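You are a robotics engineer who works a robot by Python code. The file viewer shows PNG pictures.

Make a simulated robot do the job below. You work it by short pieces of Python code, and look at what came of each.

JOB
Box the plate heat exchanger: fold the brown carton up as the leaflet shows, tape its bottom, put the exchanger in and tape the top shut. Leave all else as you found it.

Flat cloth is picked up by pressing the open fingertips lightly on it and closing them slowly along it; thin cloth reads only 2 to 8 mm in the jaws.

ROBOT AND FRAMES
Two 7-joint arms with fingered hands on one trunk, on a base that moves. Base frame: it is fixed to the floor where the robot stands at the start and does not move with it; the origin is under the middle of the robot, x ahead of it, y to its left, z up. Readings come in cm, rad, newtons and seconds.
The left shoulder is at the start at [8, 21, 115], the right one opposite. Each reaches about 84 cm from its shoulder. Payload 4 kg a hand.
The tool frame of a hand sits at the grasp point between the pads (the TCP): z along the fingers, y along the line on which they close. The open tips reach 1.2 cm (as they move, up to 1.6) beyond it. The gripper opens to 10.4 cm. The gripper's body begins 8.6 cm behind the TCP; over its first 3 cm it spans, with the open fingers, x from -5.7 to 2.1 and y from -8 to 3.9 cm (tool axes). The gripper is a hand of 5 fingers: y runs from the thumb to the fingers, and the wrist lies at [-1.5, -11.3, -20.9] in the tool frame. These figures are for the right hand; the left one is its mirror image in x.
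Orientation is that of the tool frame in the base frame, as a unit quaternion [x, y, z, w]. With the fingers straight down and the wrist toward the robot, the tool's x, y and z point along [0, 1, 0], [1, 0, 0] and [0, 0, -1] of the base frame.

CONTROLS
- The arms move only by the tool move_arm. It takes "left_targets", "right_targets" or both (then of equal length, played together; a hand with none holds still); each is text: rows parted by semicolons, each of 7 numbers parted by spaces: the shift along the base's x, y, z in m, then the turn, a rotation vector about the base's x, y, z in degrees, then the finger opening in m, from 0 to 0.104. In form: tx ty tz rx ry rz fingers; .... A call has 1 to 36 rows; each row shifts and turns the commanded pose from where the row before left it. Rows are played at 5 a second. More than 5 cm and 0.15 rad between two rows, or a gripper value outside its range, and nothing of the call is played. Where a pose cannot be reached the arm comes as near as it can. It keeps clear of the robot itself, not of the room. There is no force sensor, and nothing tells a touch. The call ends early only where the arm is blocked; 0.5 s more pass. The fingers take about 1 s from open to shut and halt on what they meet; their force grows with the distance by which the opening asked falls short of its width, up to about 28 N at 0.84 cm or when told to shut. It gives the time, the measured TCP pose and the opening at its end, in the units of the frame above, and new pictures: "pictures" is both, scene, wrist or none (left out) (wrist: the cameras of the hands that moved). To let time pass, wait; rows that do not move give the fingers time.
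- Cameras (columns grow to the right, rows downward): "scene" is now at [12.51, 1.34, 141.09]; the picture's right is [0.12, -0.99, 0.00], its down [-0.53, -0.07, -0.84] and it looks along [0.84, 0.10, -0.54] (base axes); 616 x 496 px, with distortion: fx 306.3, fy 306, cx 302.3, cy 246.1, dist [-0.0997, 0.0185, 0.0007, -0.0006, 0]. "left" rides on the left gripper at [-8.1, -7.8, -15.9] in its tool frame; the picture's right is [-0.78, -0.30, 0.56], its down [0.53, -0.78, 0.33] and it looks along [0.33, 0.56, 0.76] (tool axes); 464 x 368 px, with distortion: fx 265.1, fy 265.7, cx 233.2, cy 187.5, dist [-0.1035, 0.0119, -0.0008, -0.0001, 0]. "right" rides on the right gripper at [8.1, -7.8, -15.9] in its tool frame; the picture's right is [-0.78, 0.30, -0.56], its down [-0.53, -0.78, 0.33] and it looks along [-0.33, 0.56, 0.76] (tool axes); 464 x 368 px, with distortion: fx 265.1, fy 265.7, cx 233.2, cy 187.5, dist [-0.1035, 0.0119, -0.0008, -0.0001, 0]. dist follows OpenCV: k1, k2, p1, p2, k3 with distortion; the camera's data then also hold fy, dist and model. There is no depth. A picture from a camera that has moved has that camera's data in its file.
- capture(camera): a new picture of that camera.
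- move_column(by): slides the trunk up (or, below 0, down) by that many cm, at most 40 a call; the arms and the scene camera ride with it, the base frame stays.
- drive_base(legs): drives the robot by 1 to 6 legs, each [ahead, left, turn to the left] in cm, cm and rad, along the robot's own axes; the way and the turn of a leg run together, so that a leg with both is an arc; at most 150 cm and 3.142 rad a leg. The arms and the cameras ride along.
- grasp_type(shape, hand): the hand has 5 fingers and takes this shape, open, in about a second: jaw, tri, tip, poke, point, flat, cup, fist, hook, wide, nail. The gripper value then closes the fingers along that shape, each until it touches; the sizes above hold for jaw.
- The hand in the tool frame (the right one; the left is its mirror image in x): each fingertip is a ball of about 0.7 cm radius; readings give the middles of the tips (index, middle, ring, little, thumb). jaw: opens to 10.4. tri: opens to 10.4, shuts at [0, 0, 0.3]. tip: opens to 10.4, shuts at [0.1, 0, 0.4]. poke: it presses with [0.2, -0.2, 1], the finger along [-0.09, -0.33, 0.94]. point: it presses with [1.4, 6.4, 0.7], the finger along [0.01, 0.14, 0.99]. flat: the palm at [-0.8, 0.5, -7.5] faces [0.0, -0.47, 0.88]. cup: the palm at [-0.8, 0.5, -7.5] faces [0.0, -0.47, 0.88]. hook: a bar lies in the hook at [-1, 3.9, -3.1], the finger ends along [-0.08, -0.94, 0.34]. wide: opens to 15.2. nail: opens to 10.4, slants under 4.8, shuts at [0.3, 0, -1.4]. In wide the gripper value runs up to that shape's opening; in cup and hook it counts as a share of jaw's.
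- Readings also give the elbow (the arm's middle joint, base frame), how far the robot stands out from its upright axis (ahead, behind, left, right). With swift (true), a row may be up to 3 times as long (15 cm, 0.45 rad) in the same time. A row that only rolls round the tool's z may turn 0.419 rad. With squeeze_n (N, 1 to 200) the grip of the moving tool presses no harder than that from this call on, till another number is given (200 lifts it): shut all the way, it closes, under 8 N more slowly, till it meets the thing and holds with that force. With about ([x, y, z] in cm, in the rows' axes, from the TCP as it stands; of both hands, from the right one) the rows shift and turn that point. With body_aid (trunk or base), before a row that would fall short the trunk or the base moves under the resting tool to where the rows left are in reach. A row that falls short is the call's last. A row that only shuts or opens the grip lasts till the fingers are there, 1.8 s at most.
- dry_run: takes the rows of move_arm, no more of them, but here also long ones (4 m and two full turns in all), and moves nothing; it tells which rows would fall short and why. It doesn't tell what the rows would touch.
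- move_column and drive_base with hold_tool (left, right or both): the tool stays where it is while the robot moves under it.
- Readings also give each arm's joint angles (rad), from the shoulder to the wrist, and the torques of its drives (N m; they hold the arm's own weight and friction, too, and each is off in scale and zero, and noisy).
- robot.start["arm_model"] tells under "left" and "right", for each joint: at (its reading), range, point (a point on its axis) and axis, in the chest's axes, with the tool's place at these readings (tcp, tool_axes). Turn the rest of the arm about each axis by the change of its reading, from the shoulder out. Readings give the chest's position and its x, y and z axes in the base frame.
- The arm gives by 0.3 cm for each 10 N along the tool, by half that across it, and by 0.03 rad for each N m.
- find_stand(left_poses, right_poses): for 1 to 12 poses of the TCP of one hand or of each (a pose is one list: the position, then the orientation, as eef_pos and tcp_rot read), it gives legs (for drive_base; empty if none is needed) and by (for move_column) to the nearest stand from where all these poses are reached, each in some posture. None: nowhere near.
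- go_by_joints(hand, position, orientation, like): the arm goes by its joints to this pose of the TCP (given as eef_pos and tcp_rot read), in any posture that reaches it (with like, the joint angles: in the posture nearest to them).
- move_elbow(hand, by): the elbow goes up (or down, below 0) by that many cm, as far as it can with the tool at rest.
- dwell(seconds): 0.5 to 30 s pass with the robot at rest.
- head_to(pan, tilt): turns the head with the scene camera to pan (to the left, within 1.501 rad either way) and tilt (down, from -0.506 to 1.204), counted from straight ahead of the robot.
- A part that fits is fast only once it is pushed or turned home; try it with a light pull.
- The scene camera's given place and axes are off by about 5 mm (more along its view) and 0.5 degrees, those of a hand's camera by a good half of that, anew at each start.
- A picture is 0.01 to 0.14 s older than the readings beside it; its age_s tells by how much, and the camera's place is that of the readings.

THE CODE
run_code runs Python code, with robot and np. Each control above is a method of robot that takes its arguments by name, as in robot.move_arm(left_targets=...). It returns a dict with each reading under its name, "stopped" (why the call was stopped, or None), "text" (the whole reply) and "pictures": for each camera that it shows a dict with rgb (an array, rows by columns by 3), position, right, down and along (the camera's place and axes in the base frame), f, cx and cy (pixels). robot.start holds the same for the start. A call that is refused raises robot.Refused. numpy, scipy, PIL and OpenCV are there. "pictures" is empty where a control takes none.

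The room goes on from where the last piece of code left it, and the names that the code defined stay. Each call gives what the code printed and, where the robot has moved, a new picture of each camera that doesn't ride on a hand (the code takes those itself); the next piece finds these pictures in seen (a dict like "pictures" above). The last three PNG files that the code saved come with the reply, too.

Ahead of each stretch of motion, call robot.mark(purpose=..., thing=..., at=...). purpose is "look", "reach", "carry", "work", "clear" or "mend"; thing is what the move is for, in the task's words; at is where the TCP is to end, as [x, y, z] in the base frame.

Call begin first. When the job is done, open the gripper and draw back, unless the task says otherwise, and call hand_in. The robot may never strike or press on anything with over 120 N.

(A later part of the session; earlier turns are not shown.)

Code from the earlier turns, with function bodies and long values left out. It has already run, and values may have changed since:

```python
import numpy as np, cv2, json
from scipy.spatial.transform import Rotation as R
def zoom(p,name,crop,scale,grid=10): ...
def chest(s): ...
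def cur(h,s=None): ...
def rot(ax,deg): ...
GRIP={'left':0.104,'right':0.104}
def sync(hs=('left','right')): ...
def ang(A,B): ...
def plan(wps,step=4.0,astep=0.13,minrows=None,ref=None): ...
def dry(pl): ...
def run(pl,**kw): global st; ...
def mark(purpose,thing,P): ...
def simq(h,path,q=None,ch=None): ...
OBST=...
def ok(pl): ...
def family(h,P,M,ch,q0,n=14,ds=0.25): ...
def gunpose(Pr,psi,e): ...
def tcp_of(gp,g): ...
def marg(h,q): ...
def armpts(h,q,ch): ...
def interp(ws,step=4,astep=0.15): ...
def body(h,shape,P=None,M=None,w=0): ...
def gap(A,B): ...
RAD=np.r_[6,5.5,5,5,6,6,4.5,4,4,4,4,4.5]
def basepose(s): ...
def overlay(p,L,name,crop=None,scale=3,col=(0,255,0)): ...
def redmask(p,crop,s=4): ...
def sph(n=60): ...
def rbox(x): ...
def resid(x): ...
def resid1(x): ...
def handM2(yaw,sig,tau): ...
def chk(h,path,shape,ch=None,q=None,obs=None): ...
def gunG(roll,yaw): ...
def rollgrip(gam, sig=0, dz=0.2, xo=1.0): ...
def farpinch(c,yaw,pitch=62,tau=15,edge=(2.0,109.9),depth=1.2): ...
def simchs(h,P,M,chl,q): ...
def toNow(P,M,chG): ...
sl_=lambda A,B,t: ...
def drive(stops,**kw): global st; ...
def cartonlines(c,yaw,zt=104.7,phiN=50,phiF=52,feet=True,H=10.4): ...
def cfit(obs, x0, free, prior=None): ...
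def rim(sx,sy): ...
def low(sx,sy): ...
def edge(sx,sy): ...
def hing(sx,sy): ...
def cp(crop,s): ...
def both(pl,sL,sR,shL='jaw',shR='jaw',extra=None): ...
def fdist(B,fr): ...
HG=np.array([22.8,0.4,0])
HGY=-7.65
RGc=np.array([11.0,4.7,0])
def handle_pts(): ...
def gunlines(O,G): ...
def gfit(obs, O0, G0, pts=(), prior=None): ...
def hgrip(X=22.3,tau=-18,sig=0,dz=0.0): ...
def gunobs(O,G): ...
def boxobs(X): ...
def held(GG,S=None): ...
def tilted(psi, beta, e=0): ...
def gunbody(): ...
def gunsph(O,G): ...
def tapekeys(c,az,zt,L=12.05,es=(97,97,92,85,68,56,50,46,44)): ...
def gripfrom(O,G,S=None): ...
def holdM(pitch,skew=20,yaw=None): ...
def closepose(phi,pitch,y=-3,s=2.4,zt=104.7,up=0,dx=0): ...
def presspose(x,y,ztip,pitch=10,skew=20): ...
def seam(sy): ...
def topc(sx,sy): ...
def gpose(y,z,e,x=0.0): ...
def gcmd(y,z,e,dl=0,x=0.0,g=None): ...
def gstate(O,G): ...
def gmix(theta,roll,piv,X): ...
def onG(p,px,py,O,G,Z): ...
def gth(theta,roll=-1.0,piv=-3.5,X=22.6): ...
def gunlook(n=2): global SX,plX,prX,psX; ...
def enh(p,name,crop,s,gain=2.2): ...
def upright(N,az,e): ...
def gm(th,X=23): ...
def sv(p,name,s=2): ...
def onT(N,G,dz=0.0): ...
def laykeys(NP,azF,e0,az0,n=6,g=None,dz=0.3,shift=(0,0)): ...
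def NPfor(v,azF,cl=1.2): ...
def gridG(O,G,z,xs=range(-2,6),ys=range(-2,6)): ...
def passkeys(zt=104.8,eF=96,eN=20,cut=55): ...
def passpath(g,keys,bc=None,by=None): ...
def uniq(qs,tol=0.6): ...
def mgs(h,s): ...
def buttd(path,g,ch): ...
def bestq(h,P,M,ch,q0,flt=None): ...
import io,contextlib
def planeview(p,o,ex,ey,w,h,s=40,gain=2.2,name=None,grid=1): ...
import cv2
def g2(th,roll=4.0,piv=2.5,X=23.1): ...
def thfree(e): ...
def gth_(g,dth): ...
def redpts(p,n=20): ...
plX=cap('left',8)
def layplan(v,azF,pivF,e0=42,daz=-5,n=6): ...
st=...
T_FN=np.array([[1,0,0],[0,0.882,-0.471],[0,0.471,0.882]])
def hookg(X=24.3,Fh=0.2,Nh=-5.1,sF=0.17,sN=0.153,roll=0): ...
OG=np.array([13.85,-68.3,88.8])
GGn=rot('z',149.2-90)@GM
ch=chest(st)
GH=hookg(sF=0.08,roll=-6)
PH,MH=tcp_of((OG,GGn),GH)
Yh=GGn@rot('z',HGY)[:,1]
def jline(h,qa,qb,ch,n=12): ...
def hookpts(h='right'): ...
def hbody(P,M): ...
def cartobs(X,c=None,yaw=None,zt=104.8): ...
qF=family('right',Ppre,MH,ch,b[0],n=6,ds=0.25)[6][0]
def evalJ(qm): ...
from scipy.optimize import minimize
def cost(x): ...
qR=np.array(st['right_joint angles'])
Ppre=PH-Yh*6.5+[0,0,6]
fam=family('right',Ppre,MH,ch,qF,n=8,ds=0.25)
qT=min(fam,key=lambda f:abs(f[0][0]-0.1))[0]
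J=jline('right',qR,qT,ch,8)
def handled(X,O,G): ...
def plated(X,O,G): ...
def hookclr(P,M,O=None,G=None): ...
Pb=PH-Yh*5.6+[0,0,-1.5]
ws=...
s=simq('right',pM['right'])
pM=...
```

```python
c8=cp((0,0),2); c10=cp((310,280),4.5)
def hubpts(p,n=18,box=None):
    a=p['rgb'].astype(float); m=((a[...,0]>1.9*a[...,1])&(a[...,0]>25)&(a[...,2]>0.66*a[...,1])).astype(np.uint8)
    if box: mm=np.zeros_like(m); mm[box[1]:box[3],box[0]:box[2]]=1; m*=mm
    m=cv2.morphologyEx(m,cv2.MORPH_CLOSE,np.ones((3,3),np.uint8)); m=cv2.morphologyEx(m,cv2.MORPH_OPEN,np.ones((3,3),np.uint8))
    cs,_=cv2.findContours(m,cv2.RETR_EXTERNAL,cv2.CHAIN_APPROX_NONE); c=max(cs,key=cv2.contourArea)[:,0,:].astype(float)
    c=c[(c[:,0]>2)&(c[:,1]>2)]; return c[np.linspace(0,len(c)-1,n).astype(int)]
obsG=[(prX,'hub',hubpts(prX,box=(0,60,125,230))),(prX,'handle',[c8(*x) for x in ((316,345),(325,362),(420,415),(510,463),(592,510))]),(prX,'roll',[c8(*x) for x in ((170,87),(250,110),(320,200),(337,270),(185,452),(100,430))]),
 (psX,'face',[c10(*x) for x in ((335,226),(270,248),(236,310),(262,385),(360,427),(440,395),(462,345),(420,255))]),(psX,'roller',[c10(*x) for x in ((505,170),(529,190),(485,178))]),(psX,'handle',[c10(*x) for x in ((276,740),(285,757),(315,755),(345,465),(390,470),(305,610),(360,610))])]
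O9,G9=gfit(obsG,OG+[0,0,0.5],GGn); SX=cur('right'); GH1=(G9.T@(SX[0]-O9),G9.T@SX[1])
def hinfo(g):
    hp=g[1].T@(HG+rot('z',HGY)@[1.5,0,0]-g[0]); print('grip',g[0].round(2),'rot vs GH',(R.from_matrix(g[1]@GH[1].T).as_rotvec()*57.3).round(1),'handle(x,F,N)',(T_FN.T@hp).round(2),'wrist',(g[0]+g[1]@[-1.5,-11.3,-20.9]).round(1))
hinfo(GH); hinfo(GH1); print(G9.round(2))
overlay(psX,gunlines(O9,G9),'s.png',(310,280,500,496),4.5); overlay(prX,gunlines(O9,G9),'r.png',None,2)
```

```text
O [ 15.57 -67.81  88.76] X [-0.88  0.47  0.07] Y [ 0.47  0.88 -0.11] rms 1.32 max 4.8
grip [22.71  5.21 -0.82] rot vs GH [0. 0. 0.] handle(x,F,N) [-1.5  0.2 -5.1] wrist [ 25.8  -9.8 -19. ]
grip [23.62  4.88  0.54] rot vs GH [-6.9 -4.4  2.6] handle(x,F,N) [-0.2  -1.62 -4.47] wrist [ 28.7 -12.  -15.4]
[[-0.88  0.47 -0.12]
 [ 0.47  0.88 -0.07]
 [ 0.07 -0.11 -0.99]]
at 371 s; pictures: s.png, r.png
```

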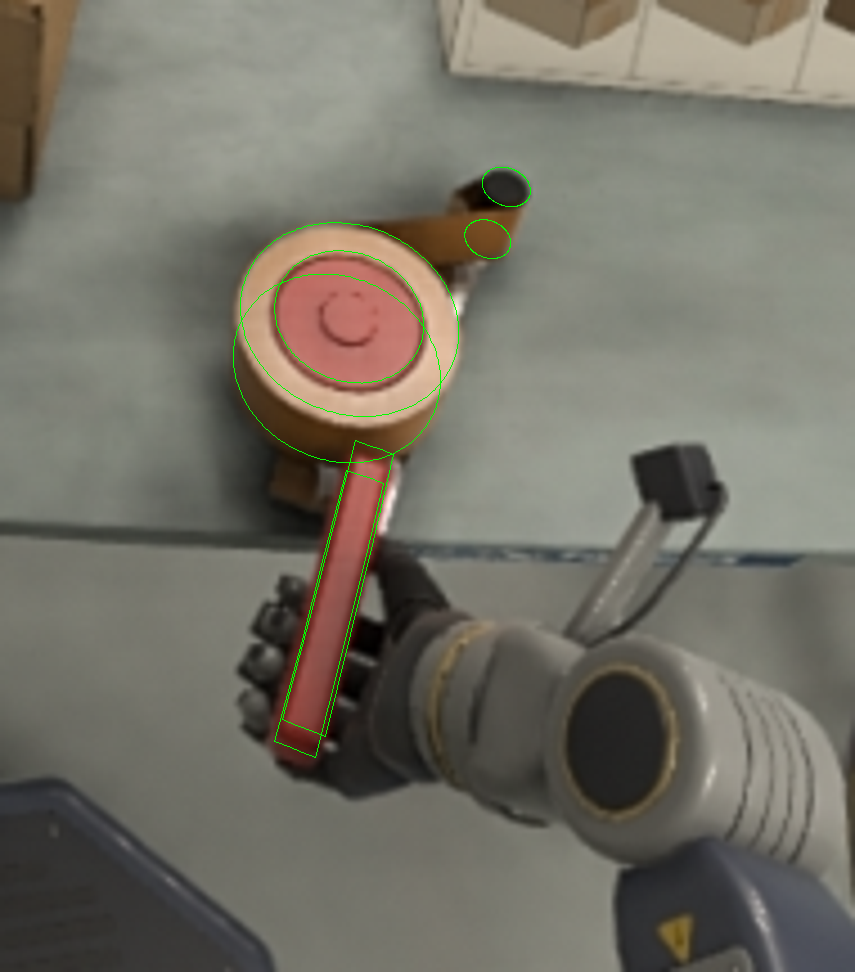

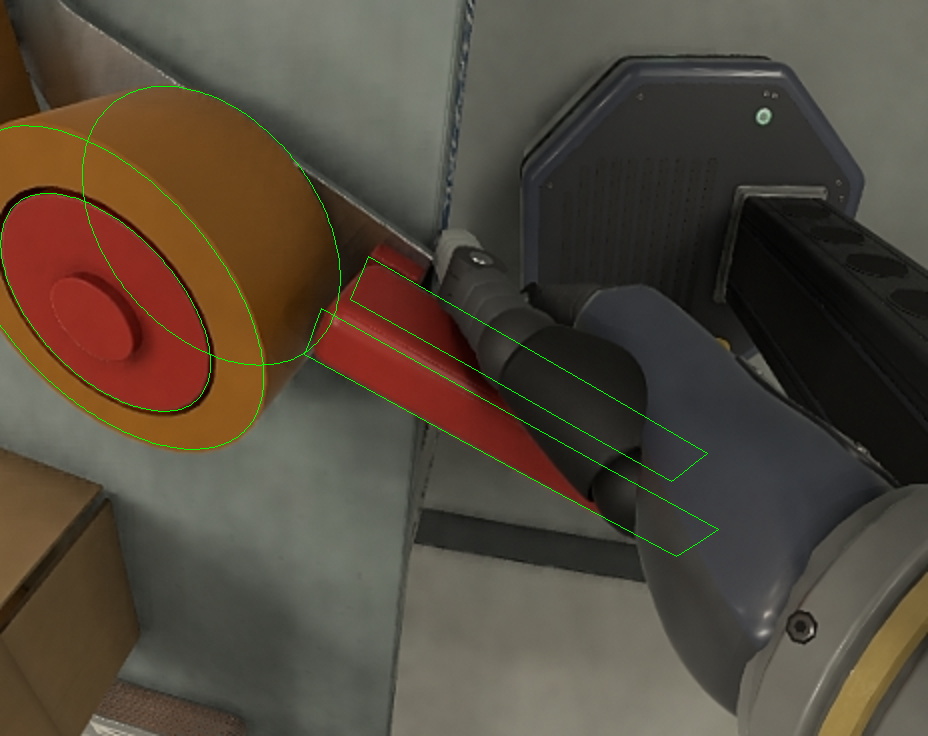

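```python
Gu=upright(np.zeros(3),160,55)[1]
ks=[(O9+[0.5,0.3,1.5],sl_(G9,Gu,0.12)),(O9+[2.0,2,3.5],sl_(G9,Gu,0.5)),(np.array([19,-61,97.]),Gu)]
ws=[(*tcp_of(k,GH1),0.0) for k in ks]
pM=plan({'right':ws},step=3.5,astep=0.11); s=simq('right',pM['right']); print(len(s),mgs('right',s).round(2),s[-1][0].round(2),[round(float(x[0][5]),2) for x in s])
def fullclr(path,s,g,ch=None,cob=None):
    ch=ch or chest(st); cob=cob or cartobs; o={}
    for p,x in zip(path,s):
        B=np.r_[hbody(p[0],p[1]),np.c_[armpts('right',x[0],ch),RAD]]; Gs=gunsph(*held(g,p[:2]))
        for k,f in (('box',cob),('leaf',OBST['leaflet']),('table',OBST['table'])):
            o['hand'+k]=min(o.get('hand'+k,99),(f(B[:,:3])-B[:,3]).min()); o['gun'+k]=min(o.get('gun'+k,99),(f(Gs[:,:3])-Gs[:,3]).min())
    print({k:round(float(v),1) for k,v in o.items()},'butt %.1f'%buttd(path,g,ch),'e %.2f'%max(x[1] for x in s))
fullclr(pM['right'],s,GH1)
if ok(pM):
    mark('carry','tape gun',ws[-1][0]); run(pM); gunlook(3); O0,G0=held(GH1)
    overlay(psX,gunlines(O0,G0),'s.png',(280,200,500,440),4); overlay(prX,gunlines(O0,G0),'r.png',None,2)
```

```text
18 [1.35 0.31 2.32 0.28 0.42 0.78 1.74] [ 0.52 -0.7   0.11  2.29 -1.25  1.01 -0.62] [1.05, 1.09, 1.13, 1.17, 1.2, 1.22, 1.23, 1.23, 1.22, 1.21, 1.19, 1.18, 1.16, 1.14, 1.11, 1.08, 1.05, 1.01]
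{'handbox': 11.0, 'gunbox': 10.2, 'handleaf': 28.4, 'gunleaf': 9.8, 'handtable': 1.8, 'guntable': 0.7} butt 23.5 e 0.00
dry [18] every row is in reach
right fingertips at the last pose, as now bent (base frame): [[78.0, -12.8, 116.8], [76.6, -13.5, 118.2], [75.7, -13.4, 119.7], [74.6, -12.7, 121.0], [78.2, -10.8, 111.8]]
right tcp [ 10.34 -57.13 119.2 ] err [0.13 0.1  0.05] rot [ 0.13 -0.09 -0.05] w 0.37 elbow [-39.82 -57.45 111.  ] q [0.36, -0.714, 0.187, 2.286, -1.176, 0.916, -0.66]
[[0.89, 0.22, -6.02], [-0.99, -0.05, -6.32], [-2.71, -0.13, -6.26], [-4.4, -0.22, -5.11], [3.84, 5.26, -4.43]] [-0.08, -2.92, 0.58, 6.56, 0.97, 0.25, 0.11]
at 375 s; pictures: scene, s.png, r.png
```

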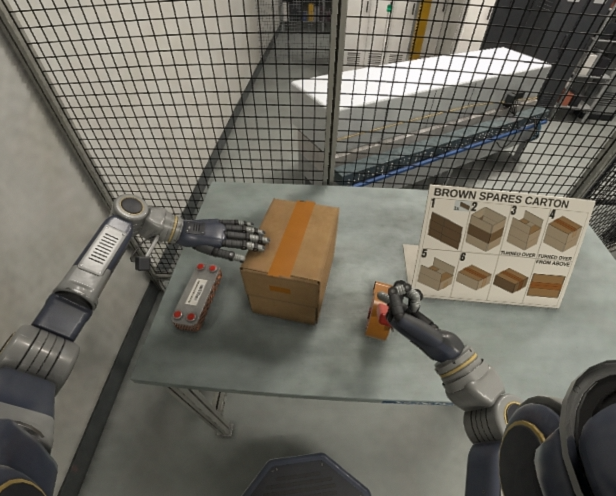

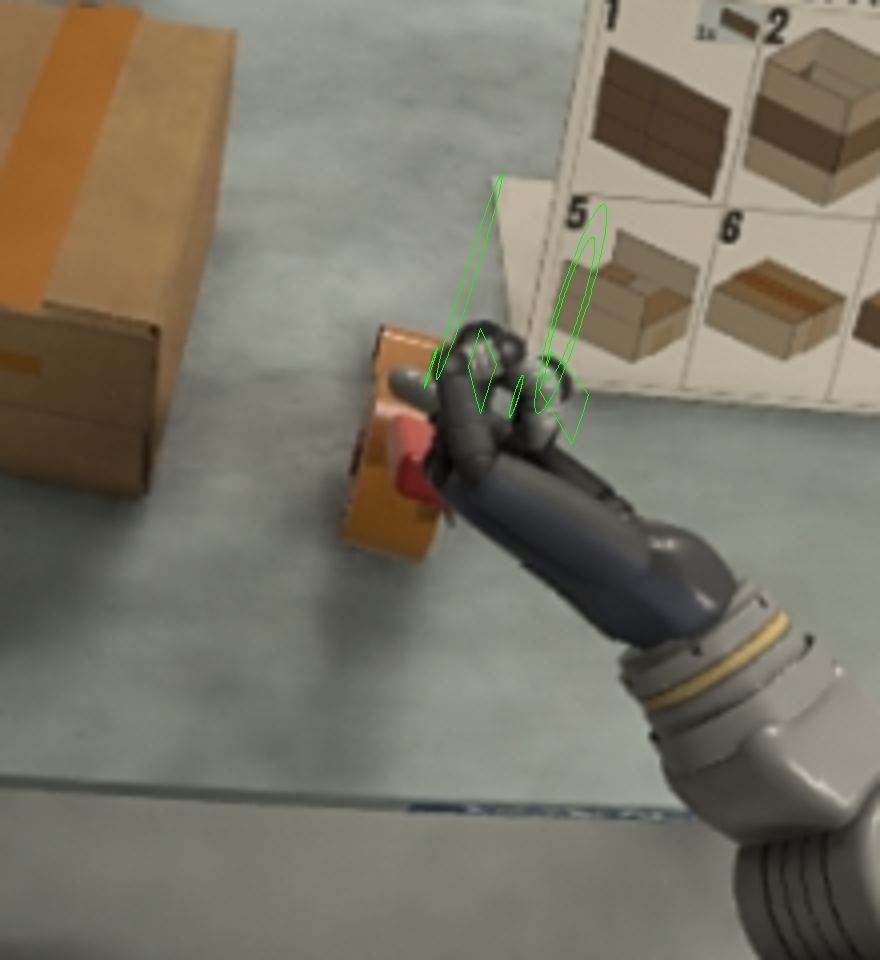

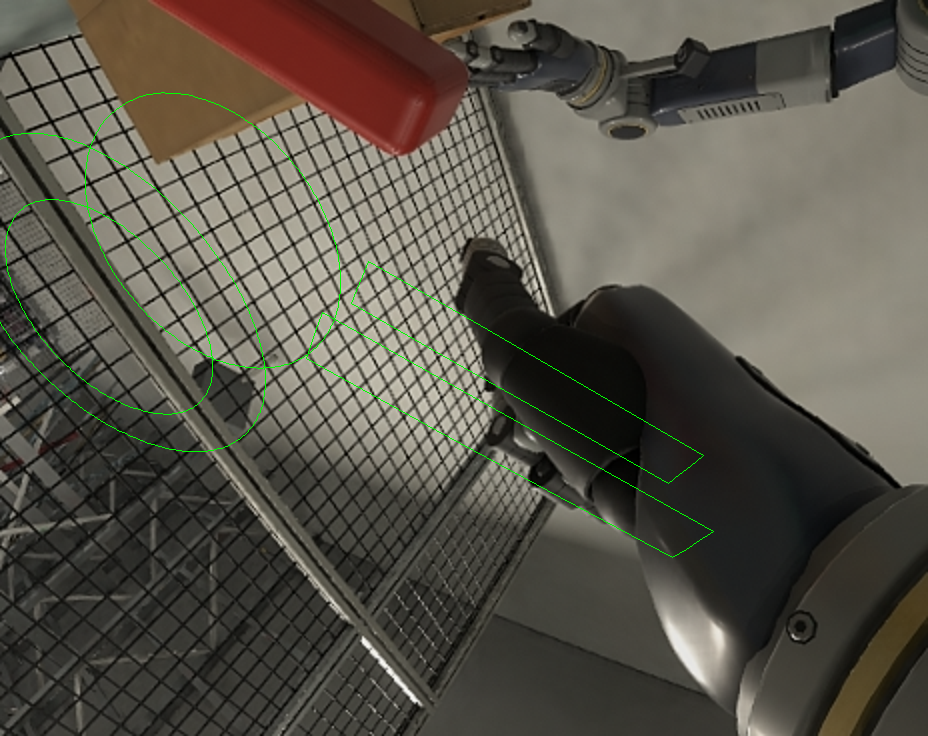

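```python
gunlook(4)
zoom(psX,'s.png',(350,265,430,355),10,10); sv(plX,'l.png',2); zoom(prX,'r.png',(40,0,300,120),4,20)
```

```text
[[0.89, 0.22, -6.02], [-0.99, -0.05, -6.32], [-2.71, -0.13, -6.26], [-4.4, -0.22, -5.11], [3.84, 5.26, -4.43]] [-0.08, -2.92, 0.58, 6.56, 0.97, 0.25, 0.11]
at 375 s; pictures: s.png, l.png, r.png
```

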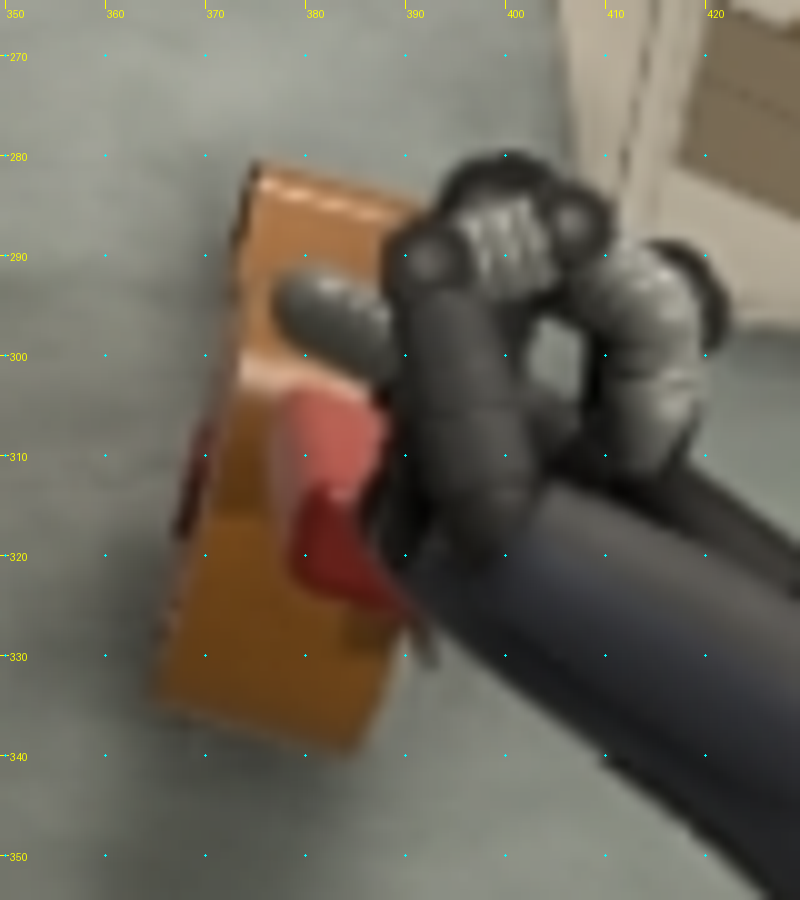

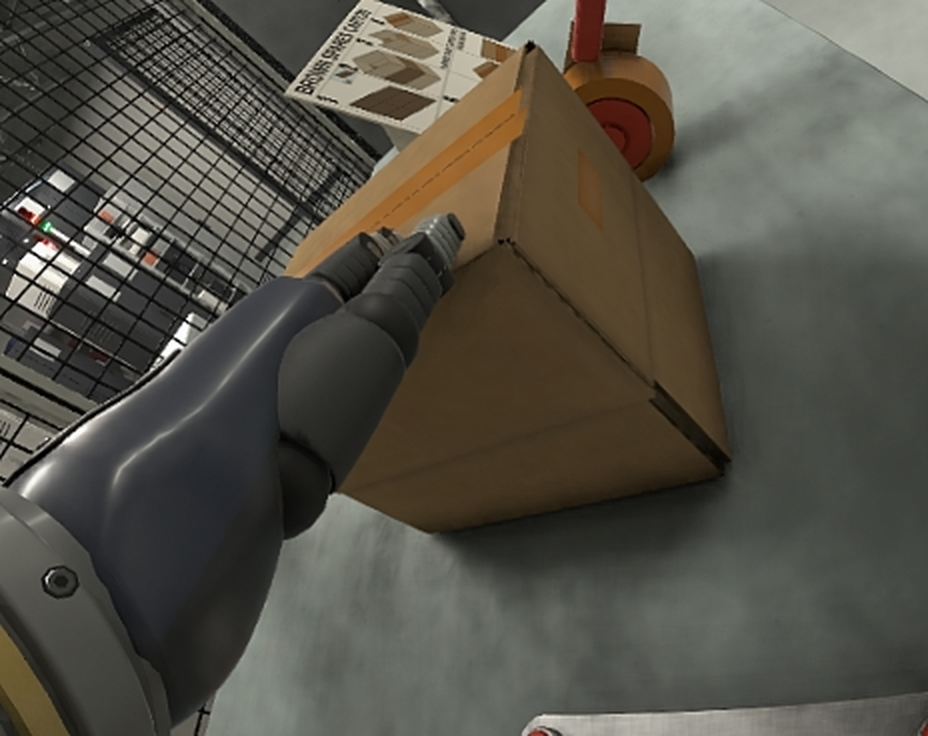

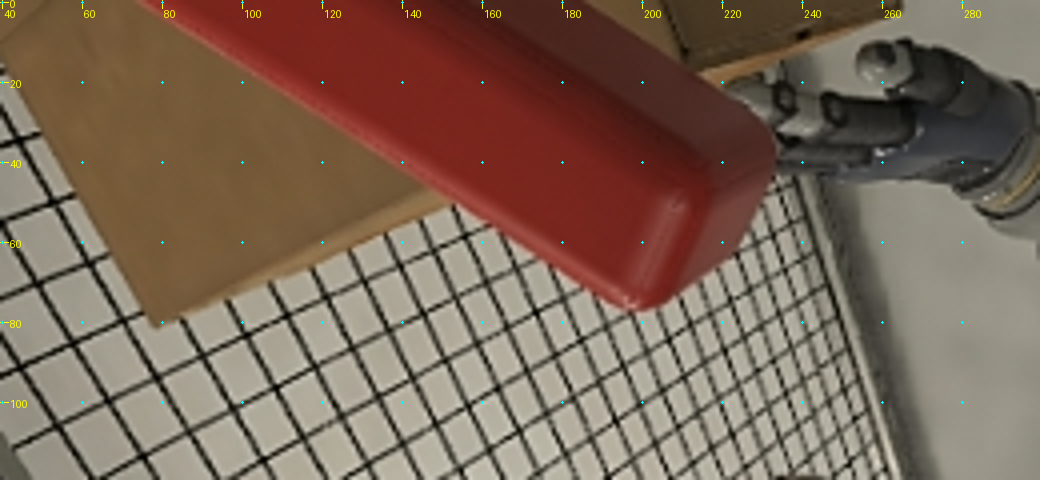

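```python
c11=cp((350,265),10); c12=cp((40,0),4)
G0=gunpose([0,0,0],160,137)[1]; print(G0.round(2))
obsG=[(prX,'handle',[c12(*x) for x in ((140,2),(380,150),(600,297),(650,310),(730,250),(778,160),(760,115),(600,8))]),(psX,'roll',[c11(*x) for x in ((147,697),(250,728),(355,758),(400,660),(200,520))]),(psX,'roller',[c11(*x) for x in ((255,160),(340,182),(420,205),(232,240))]),
 (plX,'hub',[c8(*x) for x in ((587,102),(620,98),(648,120),(650,148),(636,170))]),(plX,'roll',[c8(*x) for x in ((640,57),(668,85),(676,130),(660,172))]),(plX,'handle',[c8(*x) for x in ((576,5),(574,55),(605,5),(598,58))])]
O10,G10=gfit(obsG,np.array([28,-62,87.3]),G0); print(G10.round(2),'az',np.degrees(np.arctan2(G10[1,0],G10[0,0])),'elev',np.degrees(np.arcsin(G10[2,0])))
for nm,X in (('roll',RGc),('handle',HG),('butt',np.array([29.3,-0.5,0]))): print(nm,(O10+G10@X).round(1))
overlay(psX,gunlines(O10,G10),'s.png',(340,240,470,360),7); overlay(plX,gunlines(O10,G10),'l.png',(250,0,380,110),7); overlay(prX,gunlines(O10,G10),'r.png',(0,0,300,150),3)
```

```text
[[-0.69 -0.64 -0.34]
 [ 0.25  0.23 -0.94]
 [ 0.68 -0.73 -0.  ]]
O [ 28.15 -60.23  87.29] X [-0.72  0.17  0.67] Y [-0.65  0.15 -0.74] rms 0.94 max 2.7
[[-0.72 -0.65 -0.23]
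 [ 0.17  0.15 -0.97]
 [ 0.67 -0.74  0.  ]] az 166.43479839766567 elev 42.21509397254175
roll [ 17.2 -57.6  91.2]
handle [ 11.5 -56.2 102.3]
butt [  7.4 -55.2 107.4]
at 375 s; pictures: s.png, l.png, r.png
```

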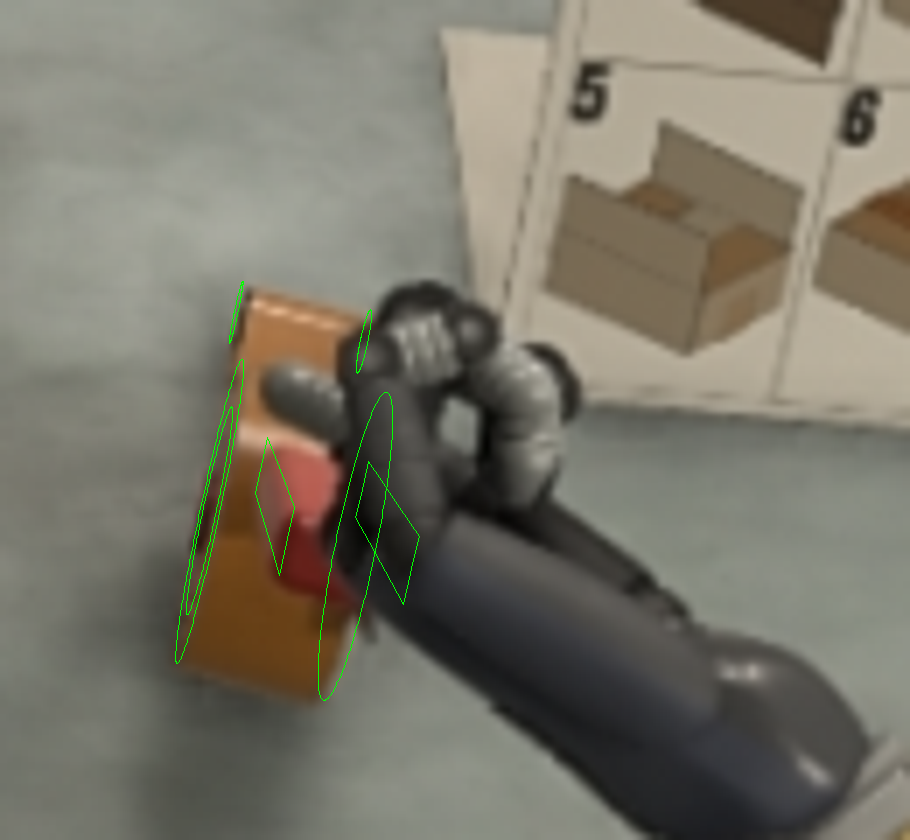

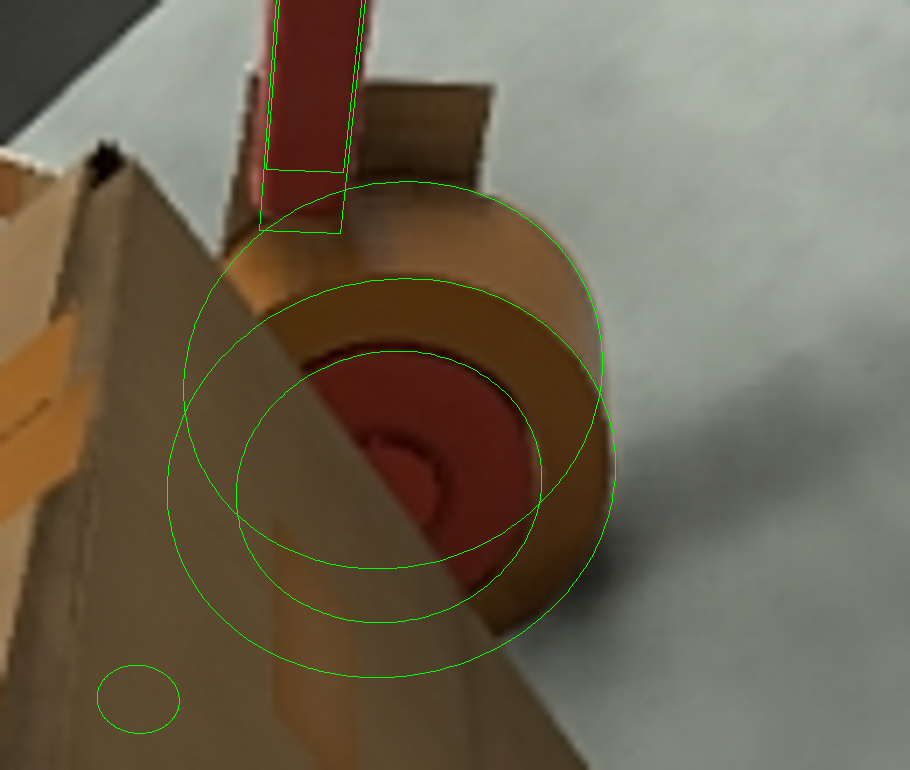

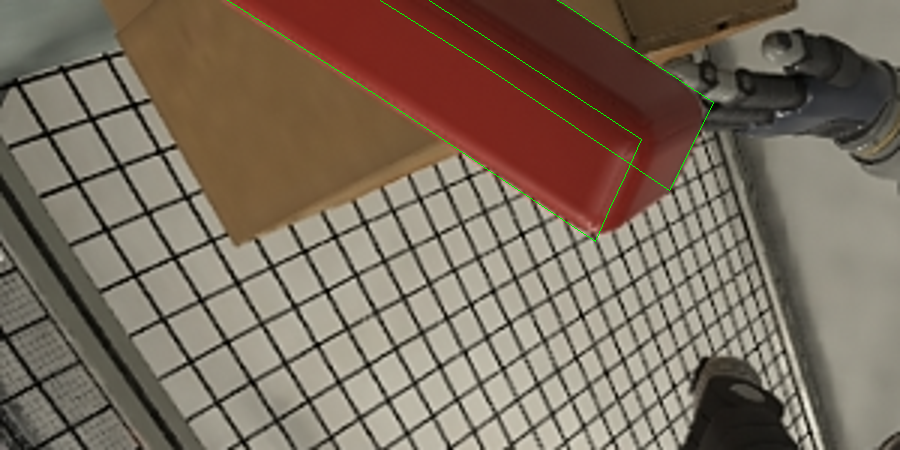

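```python
azS=166.4
def stance(C,az):
    # gun standing on roller and roll; C = roll centre (u,v); az = azimuth of the handle
    G=gunpose([0,0,0],az,137.7)[1]; O=np.r_[C[0],C[1],91.28]-G@RGc; return O,G
OS,GSt=stance((17.2,-57.6),azS); print(OS.round(2),O10.round(2),ang(GSt,G10))
def topgrip(C,az,fw=2.2,z=93.3,tilt=0):
    a=rot('z',az); x=a@[1,0,0]; M=np.stack([x,np.cross([0,0,-1],x),[0,0,-1]],1)@rot('v',tilt)
    return np.r_[C[0],C[1],z]-x*fw+gunpose([0,0,0],az,137.7)[1][:,2]*0.15,M
P,M=topgrip((17.2,-57.6),azS); print(P.round(1),M.round(2),'in G',(GSt.T@(P-OS)).round(1))
qR=np.array(st['right_joint angles']); P0,M0=cur('right')
for tilt in (0,-12,12):
  for dAz in (-166,-180):
    C0=np.array([17.2,-57.6]); C1=np.array([16.5,-62.5])
    A=topgrip(C0,azS,tilt=tilt); pre=(A[0]+[1.5,0,9],A[1])
    with contextlib.redirect_stdout(io.StringIO()): b=bestq('right',*pre,ch,[-0.3,-0.3,0.3,1.8,0.6,-1.7,-1.3])
    if b is None: print(tilt,'none'); continue
    ws=[pre,A]
    for t in np.linspace(0,1,7)[1:]:
        az=azS+dAz*t; cen=(C0+3.6*np.array([-np.cos(np.radians(azS)),-np.sin(np.radians(azS))])); cen=cen+(np.array([13,-62])-cen)*min(1,t*2.2)
        C=cen+3.6*np.array([np.cos(np.radians(az)),np.sin(np.radians(az))]); p=topgrip(C,az,tilt=tilt); ws.append((p[0]+[0,0,0.8],p[1]))
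    pa=interp(ws); s=simq('right',pa,b[0],ch); print(tilt,dAz,'pre',b[0].round(2),round(marg('right',b[0]),2),'e %.1f'%max(x[1] for x in s),mgs('right',s).round(2),'end',s[-1][0].round(2),s[-1][2].round(0))
    Og,Gg=stance(C,azS+dAz); Pg,Mg=tcp_of((Og,Gg),hgrip(21.8,-18))
    with contextlib.redirect_stdout(io.StringIO()): b2=bestq('right',Pg,Mg,ch,[0.6,0.0,-0.5,1.8,2.0,-1,0.9])
    print('      side',Pg.round(1),None if b2 is None else (b2[0].round(2),round(marg('right',b2[0]),2)))
```

```text
[ 28.18 -60.26  87.35] [ 28.15 -60.23  87.29] 0.00501782209168083
[ 19.3 -58.3  93.3] [[-0.97  0.24  0.  ]
 [ 0.24  0.97  0.  ]
 [ 0.    0.   -1.  ]] in G [10.7  1.7  0.2]
0 -166 pre [ 1.15  1.03 -1.33  1.54  1.51 -1.34 -0.9 ] 0.66 e 6.3 [0.   0.48 0.47 0.49 1.4  0.36 1.75] end [ 1.87 -0.59 -1.7   1.67 -1.22 -1.65  1.25] [-19. -45. 107.]
      side [ 21.8 -61.9 101.6] (array([ 1.27,  0.21, -0.57,  1.33,  1.49, -1.43,  0.7 ]), np.float64(0.58))
0 -180 pre [ 1.15  1.03 -1.33  1.54  1.51 -1.34 -0.9 ] 0.66 e 8.4 [0.   0.46 0.47 0.5  1.4  0.34 1.61] end [ 1.87 -0.69 -1.62  1.63 -1.35 -1.66  1.39] [-19. -42. 109.]
      side [ 21.5 -64.1 101.6] (array([ 1.14,  0.03, -0.29,  1.49,  1.38, -1.32,  0.73]), np.float64(0.69))
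-12 -166 pre [ 1.05  0.62 -0.91  1.72  1.03 -1.58 -1.06] 0.43 e 12.1 [0.   0.32 1.05 0.51 1.38 0.35 1.71] end [ 1.87 -0.72 -1.52  1.59 -1.49 -1.66  1.01] [-18. -42. 110.]
      side [ 21.8 -61.9 101.6] (array([ 1.27,  0.21, -0.57,  1.33,  1.49, -1.43,  0.7 ]), np.float64(0.58))
-12 -180 pre [ 1.05  0.62 -0.91  1.72  1.03 -1.58 -1.06] 0.43 e 16.4 [0.   0.42 0.73 0.52 1.49 0.   1.71] end [ 1.87 -0.43 -1.82  1.53 -1.2  -2.01  1.09] [-19. -49. 105.]
      side [ 21.5 -64.1 101.6] (array([ 1.14,  0.03, -0.29,  1.49,  1.38, -1.32,  0.73]), np.float64(0.69))
12 -166 pre [ 1.07  1.33 -1.64  1.33  2.   -1.21 -0.96] 0.79 e 0.0 [0.   0.83 0.42 0.48 0.89 0.31 1.41] end [ 1.87 -0.32 -1.86  1.78 -0.99 -1.68  1.59] [-20. -53. 104.]
      side [ 21.8 -61.9 101.6] (array([ 1.27,  0.21, -0.57,  1.33,  1.49, -1.43,  0.7 ]), np.float64(0.58))
12 -180 pre [ 1.07  1.33 -1.64  1.33  2.   -1.21 -0.96] 0.79 e 1.7 [0.   0.57 0.42 0.48 0.89 0.31 1.33] end [ 1.87 -0.59 -1.67  1.69 -1.26 -1.6   1.67] [-19. -45. 108.]
      side [ 21.5 -64.1 101.6] (array([ 1.14,  0.03, -0.29,  1.49,  1.38, -1.32,  0.73]), np.float64(0.69))
at 375 s; pictures: none, as the robot has not moved
```

```python
def yawpath(tilt0,tilt1,dAz,cenF=(13,-62),lift=0.8,z=93.3,n=6):
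    C0=np.array([17.2,-57.6]); d=lambda az: np.array([np.cos(np.radians(az)),np.sin(np.radians(az))]); cen0=C0-3.6*d(azS); out=[]
    for t in np.linspace(0,1,n+1):
        az=azS+dAz*t; C=cen0+(np.array(cenF)-cen0)*min(1,t*2.2)+3.6*d(az); p=topgrip(C,az,z=z,tilt=tilt0+(tilt1-tilt0)*t); out.append((p[0]+[0,0,lift*(t>0)],p[1]))
    return out,C
for zc in (132.7,139,145):
  c2_=(ch[0]+[0,0,zc-ch[0][2]],ch[1])
  for t0,t1 in ((0,0),(10,10),(-15,15)):
    ws,C=yawpath(t0,t1,-166); pre=(ws[0][0]-ws[0][1][:,2]*8,ws[0][1]); pa=interp([pre]+ws); o=[]
    with contextlib.redirect_stdout(io.StringIO()): fam=family('right',*pre,c2_,np.array([0.2,-0.2,0.0,1.8,0.6,-1.8,-1.3]),n=8,ds=0.4)
    for f in fam:
        s=simq('right',pa,f[0],c2_); o.append((round(float(mgs('right',s).min()),2),round(max(x[1] for x in s),1),f[0].round(2).tolist(),s[-1][0].round(2).tolist()))
    o.sort(key=lambda x:(x[1],-x[0])); print(zc,t0,t1,o[:2])
```

```text
132.7 0 0 [(0.0, np.float64(0.0), [0.45, 0.51, -0.08, 1.59, 0.75, -1.95, -1.2], [-0.33, 0.27, 0.2, 1.64, -0.75, -2.01, 1.58]), (0.0, np.float64(0.0), [0.66, 0.53, -0.37, 1.59, 0.88, -1.87, -1.12], [-0.33, 0.27, 0.2, 1.64, -0.75, -2.01, 1.58])]
132.7 10 10 [(0.02, np.float64(0.0), [0.57, 0.65, -0.27, 1.36, 0.9, -1.95, -1.09], [0.47, 0.19, -0.76, 1.76, -0.57, -1.99, 1.86]), (0.0, np.float64(0.0), [0.74, 0.7, -0.56, 1.36, 1.07, -1.85, -1.02], [0.58, 0.22, -0.89, 1.76, -0.53, -2.01, 1.89])]
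132.7 -15 15 [(0.17, np.float64(0.0), [-0.41, 0.44, 0.98, 1.88, 0.34, -1.97, -1.64], [-0.75, 0.1, 0.57, 1.8, -0.78, -1.82, 1.79]), (0.17, np.float64(0.0), [-0.21, 0.35, 0.71, 1.88, 0.47, -1.92, -1.52], [-0.49, 0.09, 0.29, 1.8, -0.75, -1.84, 1.81])]
139 0 0 [(0.16, np.float64(0.0), [-0.12, 0.49, 0.71, 1.49, 0.35, -1.93, -1.56], [-0.38, 0.21, 0.27, 1.5, -0.7, -1.84, 1.72]), (0.15, np.float64(0.0), [-0.27, 0.58, 0.98, 1.49, 0.17, -1.96, -1.69], [-0.58, 0.22, 0.51, 1.5, -0.76, -1.81, 1.69])]
139 10 10 [(0.2, np.float64(0.0), [0.5, 0.56, -0.17, 1.26, 0.78, -1.85, -1.25], [0.6, 0.13, -0.88, 1.6, -0.57, -1.81, 1.97]), (0.18, np.float64(0.0), [0.32, 0.56, 0.12, 1.26, 0.62, -1.91, -1.33], [0.24, 0.1, -0.47, 1.6, -0.63, -1.78, 1.93])]
139 -15 15 [(0.33, np.float64(0.0), [-0.48, 0.28, 1.02, 1.77, 0.44, -1.75, -1.67], [-0.49, 0.03, 0.27, 1.64, -0.7, -1.68, 1.97]), (0.32, np.float64(0.0), [-0.25, 0.21, 0.73, 1.77, 0.53, -1.71, -1.59], [-0.29, 0.03, 0.07, 1.64, -0.7, -1.69, 1.97])]
145 0 0 [(0.32, np.float64(0.0), [-0.29, 0.51, 1.02, 1.36, 0.2, -1.8, -1.76], [-0.44, 0.19, 0.35, 1.32, -0.69, -1.68, 1.84]), (0.31, np.float64(0.0), [-0.12, 0.42, 0.74, 1.36, 0.36, -1.77, -1.65], [-0.26, 0.18, 0.13, 1.32, -0.64, -1.7, 1.86])]
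145 10 10 [(0.34, np.float64(0.0), [0.32, 0.51, 0.13, 1.12, 0.59, -1.77, -1.45], [0.39, 0.08, -0.64, 1.42, -0.6, -1.62, 2.06]), (0.34, np.float64(0.0), [0.5, 0.52, -0.18, 1.12, 0.75, -1.71, -1.37], [0.84, 0.15, -1.19, 1.42, -0.5, -1.67, 2.13])]
145 -15 15 [(0.48, np.float64(0.0), [-0.52, 0.17, 1.03, 1.63, 0.52, -1.54, -1.72], [-0.33, 0.01, 0.11, 1.45, -0.69, -1.53, 2.1]), (0.47, np.float64(0.0), [-0.27, 0.13, 0.73, 1.63, 0.57, -1.52, -1.67], [-0.15, 0.01, -0.07, 1.45, -0.69, -1.53, 2.1])]
at 375 s; pictures: none, as the robot has not moved
```

```python
def topgrip(C,az,fw=2.6,z=92.8,tilt=0):
    a=rot('z',az); x=a@[1,0,0]; M=np.stack([x,np.cross([0,0,-1],x),[0,0,-1]],1)@rot('v',tilt)
    return np.r_[C[0],C[1],z]-x*fw+gunpose([0,0,0],az,137.7)[1][:,2]*0.15,M
def jclr(P,M,w,O,G):
    B=body('right','jaw',P,M,w); X,r=B[:,:3],B[:,3]; L=(X-O)@G-RGc; d=np.c_[np.linalg.norm(L[:,:2],axis=1)-5.3,np.abs(L[:,2]-0.15)-2.65]
    roll=np.linalg.norm(np.maximum(d,0),axis=1)+np.minimum(d.max(1),0)
    return [round(float(v),1) for v in ((handled(X,O,G)-r).min(),(plated(X,O,G)-r).min(),(roll-r).min(),(OBST['table'](X)-r).min(),(OBST['leaflet'](X)-r).min(),(cartobs(X)-r).min())]
wsY,CF=yawpath(-15,15,-168,cenF=(13,-62),lift=0.3,z=92.8); A=wsY[0]; pre=(A[0]-A[1][:,2]*6+[3,0,1],A[1])
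with contextlib.redirect_stdout(io.StringIO()): fam=family('right',*pre,ch,np.array([-0.3,0.35,0.8,1.8,0.4,-1.9,-1.5]),n=8,ds=0.3)
qT=min(fam,key=lambda f:np.linalg.norm(f[0]-qR)-3*marg('right',f[0]))[0]; print(qT.round(2))
for qmid in ([0.2,-0.5,0.3,2.25,-0.5,0.0,-1.2],[0.2,-0.45,0.2,2.3,-0.2,0.0,-1.4],[0.3,-0.6,0.2,2.3,-0.8,0.0,-0.9]):
    J=jline('right',qR,np.array(qmid),ch,2)+jline('right',np.array(qmid),qT,ch,4)[1:]
    ws=[(j[0],j[1],0.104) for j in J[1:-1]]+[(*pre,0.095),(*A,0.09)]
    pM=plan({'right':ws},step=4,astep=0.145); s=simq('right',pM['right']); cl=np.array([jclr(*p,O10,G10) for p in pM['right']])
    print(len(s),[j[0].round(0).tolist() for j in J],'e %.1f'%max(x[1] for x in s),mgs('right',s).round(2),s[-1][0].round(2),cl.min(0),cl[-1])
    s2=simq('right',interp(wsY),s[-1][0]); print('   yaw e %.1f'%max(x[1] for x in s2),mgs('right',s2).round(2),s2[-1][0].round(2))
```

```text
[ 1.1   0.54 -0.98  1.71  0.97 -1.48 -1.14]
26 [[10.0, -57.0, 119.0], [14.0, -69.0, 122.0], [15.0, -77.0, 119.0], [21.0, -75.0, 111.0], [28.0, -66.0, 107.0], [28.0, -59.0, 104.0], [21.0, -58.0, 100.0]] e 0.0 [0.9  0.46 1.23 0.26 1.39 0.11 1.21] [-0.46  0.38  1.09  1.64  0.35 -1.71 -1.79] [-0.1  0.6  0.9  5.6  7.7  6.3] [ 0.6  0.6  0.9  5.6 11.3  7.9]
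   yaw e 0.0 [0.84 0.85 1.25 0.51 2.09 0.19 1.16] [-0.76  0.09  0.57  1.77 -0.77 -1.82  1.85]
25 [[10.0, -57.0, 119.0], [13.0, -68.0, 125.0], [16.0, -73.0, 122.0], [23.0, -70.0, 114.0], [28.0, -62.0, 110.0], [28.0, -56.0, 105.0], [21.0, -58.0, 100.0]] e 0.0 [0.01 0.32 0.78 0.23 1.6  0.8  1.85] [-1.74 -0.69  1.61  1.64  1.13 -1.11 -1.15] [-0.2  0.6  0.9  5.6 11.3  4.8] [ 0.6  0.6  0.9  5.6 11.3  7.9]
   yaw e 0.0 [0.19 0.5  0.99 0.51 1.83 0.19 1.16] [-0.83  0.1   0.65  1.77 -0.78 -1.81  1.84]
26 [[10.0, -57.0, 119.0], [13.0, -68.0, 120.0], [13.0, -77.0, 118.0], [19.0, -76.0, 110.0], [26.0, -68.0, 106.0], [27.0, -60.0, 103.0], [21.0, -58.0, 100.0]] e 0.0 [1.34 0.46 1.77 0.26 1.45 0.15 1.32] [-0.25  0.29  0.77  1.64  0.47 -1.67 -1.68] [-0.7  0.6  0.9  5.6  7.3  6.6] [ 0.6  0.6  0.9  5.6 11.3  7.9]
   yaw e 0.0 [1.37 0.92 1.75 0.51 2.12 0.17 1.14] [-0.5   0.08  0.29  1.77 -0.74 -1.84  1.86]
at 375 s; pictures: none, as the robot has not moved
```

```python
for t0,fwd in ((-15,5),(-10,4),(-10,6)):
    wsY,CF=yawpath(t0,15,-168,cenF=(13,-62),lift=0.3,z=92.8); A=wsY[0]; fdir=-rot('z',azS)[:,0]
    pre=(A[0]+fdir*fwd+[0,0,5.5],A[1]); qmid=np.array([0.3,-0.6,0.2,2.3,-0.8,0.0,-0.9])
    with contextlib.redirect_stdout(io.StringIO()): fam=family('right',*pre,ch,np.array([0.3,0.35,0.0,1.7,0.6,-1.8,-1.3]),n=8,ds=0.3)
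    qT=min(fam,key=lambda f:abs(f[0][0]-1.0))[0]
    J=jline('right',qR,qmid,ch,2)+jline('right',qmid,qT,ch,4)[1:]
    ws=[(j[0],j[1],0.104) for j in J[1:-1]]+[(*pre,0.1),(*A,0.09)]
    pM=plan({'right':ws},step=4,astep=0.145); s=simq('right',pM['right']); cl=np.array([jclr(*p,O10,G10) for p in pM['right']])
    print(t0,fwd,len(s),'e %.1f'%max(x[1] for x in s),mgs('right',s).round(2),s[-1][0].round(2),cl.min(0),cl[:,0].tolist())
    s2=simq('right',interp(wsY),s[-1][0]); print('   yaw e %.1f'%max(x[1] for x in s2),mgs('right',s2).round(2),s2[-1][0].round(2))
    k=cl[:,0].argmin(); B=body('right','jaw',*pM['right'][k]); d=handled(B[:,:3],O10,G10)-B[:,3]; print('   worst',k,((B[d.argmin(),:3]-pM['right'][k][0])@pM['right'][k][1]).round(1),B[d.argmin(),3])
```

```text
-15 5 25 e 0.0 [1.34 0.46 1.7  0.26 1.45 0.19 1.3 ] [-0.29  0.3   0.83  1.64  0.45 -1.67 -1.69] [-0.5  0.6  0.9  5.6  5.   7.5] [6.1, 6.3, 7.0, 8.1, 9.9, 11.8, 12.4, 11.6, 10.1, 8.5, 6.6, 5.6, 3.7, 1.7, 0.3, -0.2, -0.5, 0.1, 1.2, 2.7, 4.2, 5.5, 6.6, 4.7, 0.6]
   yaw e 0.0 [1.3  0.91 1.68 0.51 2.11 0.17 1.14] [-0.55  0.08  0.35  1.77 -0.75 -1.83  1.86]
   worst 16 [  8.1  -7.8 -15.9] 2.3
-10 4 26 e 0.0 [1.34 0.46 1.72 0.26 1.45 0.13 1.33] [-0.23  0.37  0.8   1.58  0.41 -1.75 -1.67] [-0.7  0.8  1.   5.7  4.8  7.2] [6.1, 6.3, 7.0, 8.1, 9.9, 11.8, 12.4, 11.8, 10.7, 9.5, 7.9, 6.3, 5.3, 3.4, 1.3, -0.2, -0.6, -0.7, 0.0, 1.3, 3.0, 4.6, 6.0, 7.1, 5.1, 1.2]
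   yaw e 0.0 [1.3  0.9  1.67 0.51 2.12 0.17 1.14] [-0.54  0.08  0.34  1.77 -0.75 -1.83  1.86]
   worst 17 [  8.1  -7.8 -15.9] 2.3
-10 6 27 e 0.0 [1.27 0.46 1.67 0.26 1.45 0.15 1.32] [-0.24  0.37  0.81  1.58  0.41 -1.75 -1.67] [-0.4  0.8  1.   5.7  6.1  4.5] [6.1, 6.3, 7.0, 8.1, 9.9, 11.8, 12.4, 11.9, 10.6, 8.8, 6.5, 4.4, 3.2, 1.1, -0.4, -0.2, 0.4, 1.1, 2.0, 3.1, 4.5, 5.9, 7.2, 8.3, 6.8, 4.3, 1.2]
   yaw e 0.0 [1.29 0.89 1.66 0.51 2.11 0.17 1.14] [-0.55  0.08  0.34  1.77 -0.75 -1.83  1.86]
   worst 14 [  8.1  -7.8 -15.9] 2.3
at 375 s; pictures: none, as the robot has not moved
```

```python
wsY,CF=yawpath(-12,15,-168,cenF=(13,-62),lift=0.3,z=92.8); A=wsY[0]
pre=(A[0]+fdir*4.5+[0,0,5.5],A[1])
with contextlib.redirect_stdout(io.StringIO()): fam=family('right',*pre,ch,np.array([0.3,0.35,0.0,1.7,0.6,-1.8,-1.3]),n=8,ds=0.3)
qT=min(fam,key=lambda f:abs(f[0][0]-1.0))[0]
J=jline('right',qR,qmid,ch,2)+jline('right',qmid,qT,ch,4)[1:]
offs=[[0,0,0],[1,1,0],[2,2,4.5],[0,1,6],[-1,0,3]]
ws=[(j[0]+o,j[1],0.104) for j,o in zip(J[1:-1],offs)]+[(*pre,0.1),(*A,0.09)]
pM=plan({'right':ws},step=[4,4,4,4,4,4,2.5],astep=0.145); s=simq('right',pM['right']); cl=np.array([jclr(*p,O10,G10) for p in pM['right']])
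print(len(s),'e %.1f'%max(x[1] for x in s),mgs('right',s).round(2),s[-1][0].round(2),cl.min(0),cl[:,0].tolist())
if cl[:-2,0].min()>2.5 and ok(pM):
    mark('mend','tape gun: take it by the roll to turn it round',A[0])
    st=robot.grasp_type(shape='jaw',hand='right'); GRIP['right']=0.104
    p1={'right':pM['right'][:-2]}; run(p1); gunlook(3)
    overlay(psX,gunlines(O10,G10),'s.png',(320,200,500,380),5); overlay(prX,gunlines(O10,G10),'r.png',None,2)
```

```text
26 e 0.0 [1.34 0.45 1.95 0.27 1.53 0.18 1.38] [-0.09  0.3   0.6   1.6   0.5  -1.69 -1.62] [0.9 0.8 0.9 5.6 7.9 7.5] [6.1, 6.4, 7.0, 8.1, 9.6, 11.2, 11.3, 10.6, 8.4, 5.8, 3.7, 3.0, 2.2, 1.7, 1.7, 1.8, 1.8, 2.0, 2.6, 3.7, 4.9, 6.0, 7.0, 5.6, 3.5, 0.9]
at 375 s; pictures: none, as the robot has not moved
```

```python
offs=[[0,0,0],[1,0,3],[2,1,7.5],[1,0,8],[-1,-1,4]]
ws=[(j[0]+o,j[1],0.104) for j,o in zip(J[1:-1],offs)]+[(*pre,0.1),(*A,0.09)]
pM=plan({'right':ws},step=[4,4,4,4,4,4,2.5],astep=0.145); s=simq('right',pM['right']); cl=np.array([jclr(*p,O10,G10) for p in pM['right']])
print(len(s),'e %.1f'%max(x[1] for x in s),mgs('right',s).round(2),s[-1][0].round(2),cl.min(0),cl[:,0].tolist())
if cl[:-2,0].min()>2.8 and mgs('right',s).min()>0.1 and ok(pM):
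    mark('mend','tape gun: take it by the roll to turn it round',A[0])
    st=robot.grasp_type(shape='jaw',hand='right'); GRIP['right']=0.104
    p1={'right':pM['right'][:-3]}; run(p1); gunlook(3)
    overlay(psX,gunlines(O10,G10),'s.png',(320,200,500,380),5); overlay(prX,gunlines(O10,G10),'r.png',None,2)
```

```text
26 e 4.2 [0.   0.45 0.89 0.19 0.   0.94 0.22] [ 1.35  0.9  -1.67  1.6  -1.82  0.97  2.08] [0.9 0.8 0.9 5.6 7.5 7.6] [5.8, 6.1, 6.8, 8.1, 10.3, 12.9, 13.8, 12.4, 9.9, 7.4, 5.5, 5.1, 4.5, 4.3, 4.2, 3.9, 3.6, 3.5, 3.8, 4.6, 5.5, 6.2, 7.0, 5.5, 3.5, 0.9]
at 375 s; pictures: none, as the robot has not moved
```

```python
def evalp(x):
    qa=np.r_[x[:5],-0.15,x[5]]; J=jline('right',qR,qa,ch,4)+jline('right',qa,qT,ch,8)[1:]
    cl=np.array([jclr(j[0],j[1],0.104,O10,G10) for j in J[1:]]); Ps=np.array([j[0] for j in J])
    L=np.linalg.norm(np.diff(Ps,axis=0),axis=1).sum(); A_=sum(ang(a[1],b_[1]) for a,b_ in zip(J[:-1],J[1:]))
    return qa,J,cl,L,A_
def cost(x):
    qa,J,cl,L,A_=evalp(x); return L+25*A_+30*max(0,4.0-cl[:-1,0].min())+30*max(0,6-cl[:,3:].min())+100*max(0,0.25-marg('right',qa))
r=minimize(cost,np.array([0.3,-0.4,0.2,2.2,-0.7,-0.9]),method='Nelder-Mead',options=dict(maxfev=300,xatol=0.02,fatol=0.2,initial_simplex=np.array([0.3,-0.4,0.2,2.2,-0.7,-0.9])+np.r_[np.zeros((1,6)),0.3*np.eye(6)]))
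qa,J,cl,L,A_=evalp(r.x); print(qa.round(2),round(L),round(A_,2),cl.min(0),[j[0].round(0).tolist() for j in J])
ws=[(j[0],j[1],0.104) for j in J[1:-1]]+[(*pre,0.1),(*A,0.09)]
pM=plan({'right':ws},step=[4.6]*(len(ws)-1)+[2.5],astep=0.148); s=simq('right',pM['right']); cl=np.array([jclr(*p,O10,G10) for p in pM['right']])
print(len(s),'e %.1f'%max(x[1] for x in s),mgs('right',s).round(2),s[-1][0].round(2),cl.min(0),[round(float(x[0][5]),2) for x in s],[round(float(x[0][4]),2) for x in s])
```

```text
[ 0.12 -0.02  0.01  2.02 -0.77 -0.15 -0.68] 53 2.61 [ 4.   4.9  4.5 11.1  6.1  6. ] [[10.0, -57.0, 119.0], [15.0, -61.0, 121.0], [19.0, -64.0, 122.0], [24.0, -66.0, 123.0], [28.0, -65.0, 122.0], [30.0, -66.0, 119.0], [32.0, -66.0, 115.0], [34.0, -65.0, 111.0], [34.0, -63.0, 107.0], [33.0, -61.0, 104.0], [31.0, -59.0, 102.0], [28.0, -59.0, 100.0], [24.0, -59.0, 98.0]]
27 e 0.0 [1.42 0.53 2.33 0.31 1.7  0.24 1.46] [ 0.22  0.26  0.2   1.6   0.6  -1.64 -1.54] [0.9 0.8 0.9 5.6 6.1 5.9] [0.81, 0.7, 0.58, 0.45, 0.31, 0.16, -0.03, -0.15, -0.24, -0.31, -0.39, -0.47, -0.55, -0.64, -0.74, -0.83, -0.94, -1.05, -1.16, -1.27, -1.39, -1.51, -1.65, -1.76, -1.75, -1.71, -1.64] [-1.16, -1.14, -1.13, -1.09, -1.1, -1.08, -1.02, -0.81, -0.59, -0.52, -0.37, -0.27, -0.14, -0.06, 0.05, 0.13, 0.21, 0.28, 0.35, 0.4, 0.45, 0.5, 0.54, 0.57, 0.58, 0.59, 0.6]
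at 375 s; pictures: none, as the robot has not moved
```

```python
if ok(pM):
    mark('mend','tape gun: take it by the roll to turn it round',A[0])
    st=robot.grasp_type(shape='jaw',hand='right'); GRIP['right']=0.104
    run({'right':pM['right'][:11]})
    s=simq('right',pM['right'][11:]); print('e %.1f'%max(x[1] for x in s),mgs('right',s).round(2),s[-1][0].round(2))
    if st['right_joint angles'][5]<0 and mgs('right',s).min()>0.08:
        run({'right':pM['right'][11:-3]}); gunlook(3)
        overlay(psX,gunlines(O10,G10),'s.png',(320,200,500,380),5); overlay(prX,gunlines(O10,G10),'r.png',None,2)
```

```text
dry [27] every row is in reach
right fingertips at the last pose, as now bent (base frame): [[87.3, -11.3, 98.4], [89.0, -11.4, 99.2], [90.7, -11.1, 99.5], [92.6, -11.0, 98.6], [84.0, -6.7, 96.2]]
right tcp [ 31.33 -65.93 116.86] err [ 0.08  0.24 -0.01] rot [-0.06 -0.06 -0.24] w 10.14 elbow [-17.98 -60.54 102.78] q [-0.138, 0.091, 0.297, 1.936, -0.384, -0.382, -0.873]
e 0.0 [1.67 1.29 2.28 0.67 2.28 0.23 1.45] [ 0.16  0.26  0.27  1.61  0.58 -1.65 -1.55]
right tcp [ 24.25 -59.36  98.33] err [0.18 0.05 0.03] rot [-0.07  0.05 -0.03] w 9.68 elbow [ -6.29 -61.65 105.  ] q [0.216, 0.475, 0.244, 1.532, 0.55, -1.777, -1.496]
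[[0.58, 5.53, 0.43], [-1.06, 5.69, 0.41], [-2.66, 5.61, 0.0], [-4.32, 5.52, -1.74], [-0.03, -5.69, 0.24]] [-0.89, 10.49, 0.53, 5.26, 0.63, 0.43, 0.15]
at 382 s; pictures: scene, s.png, r.png
```

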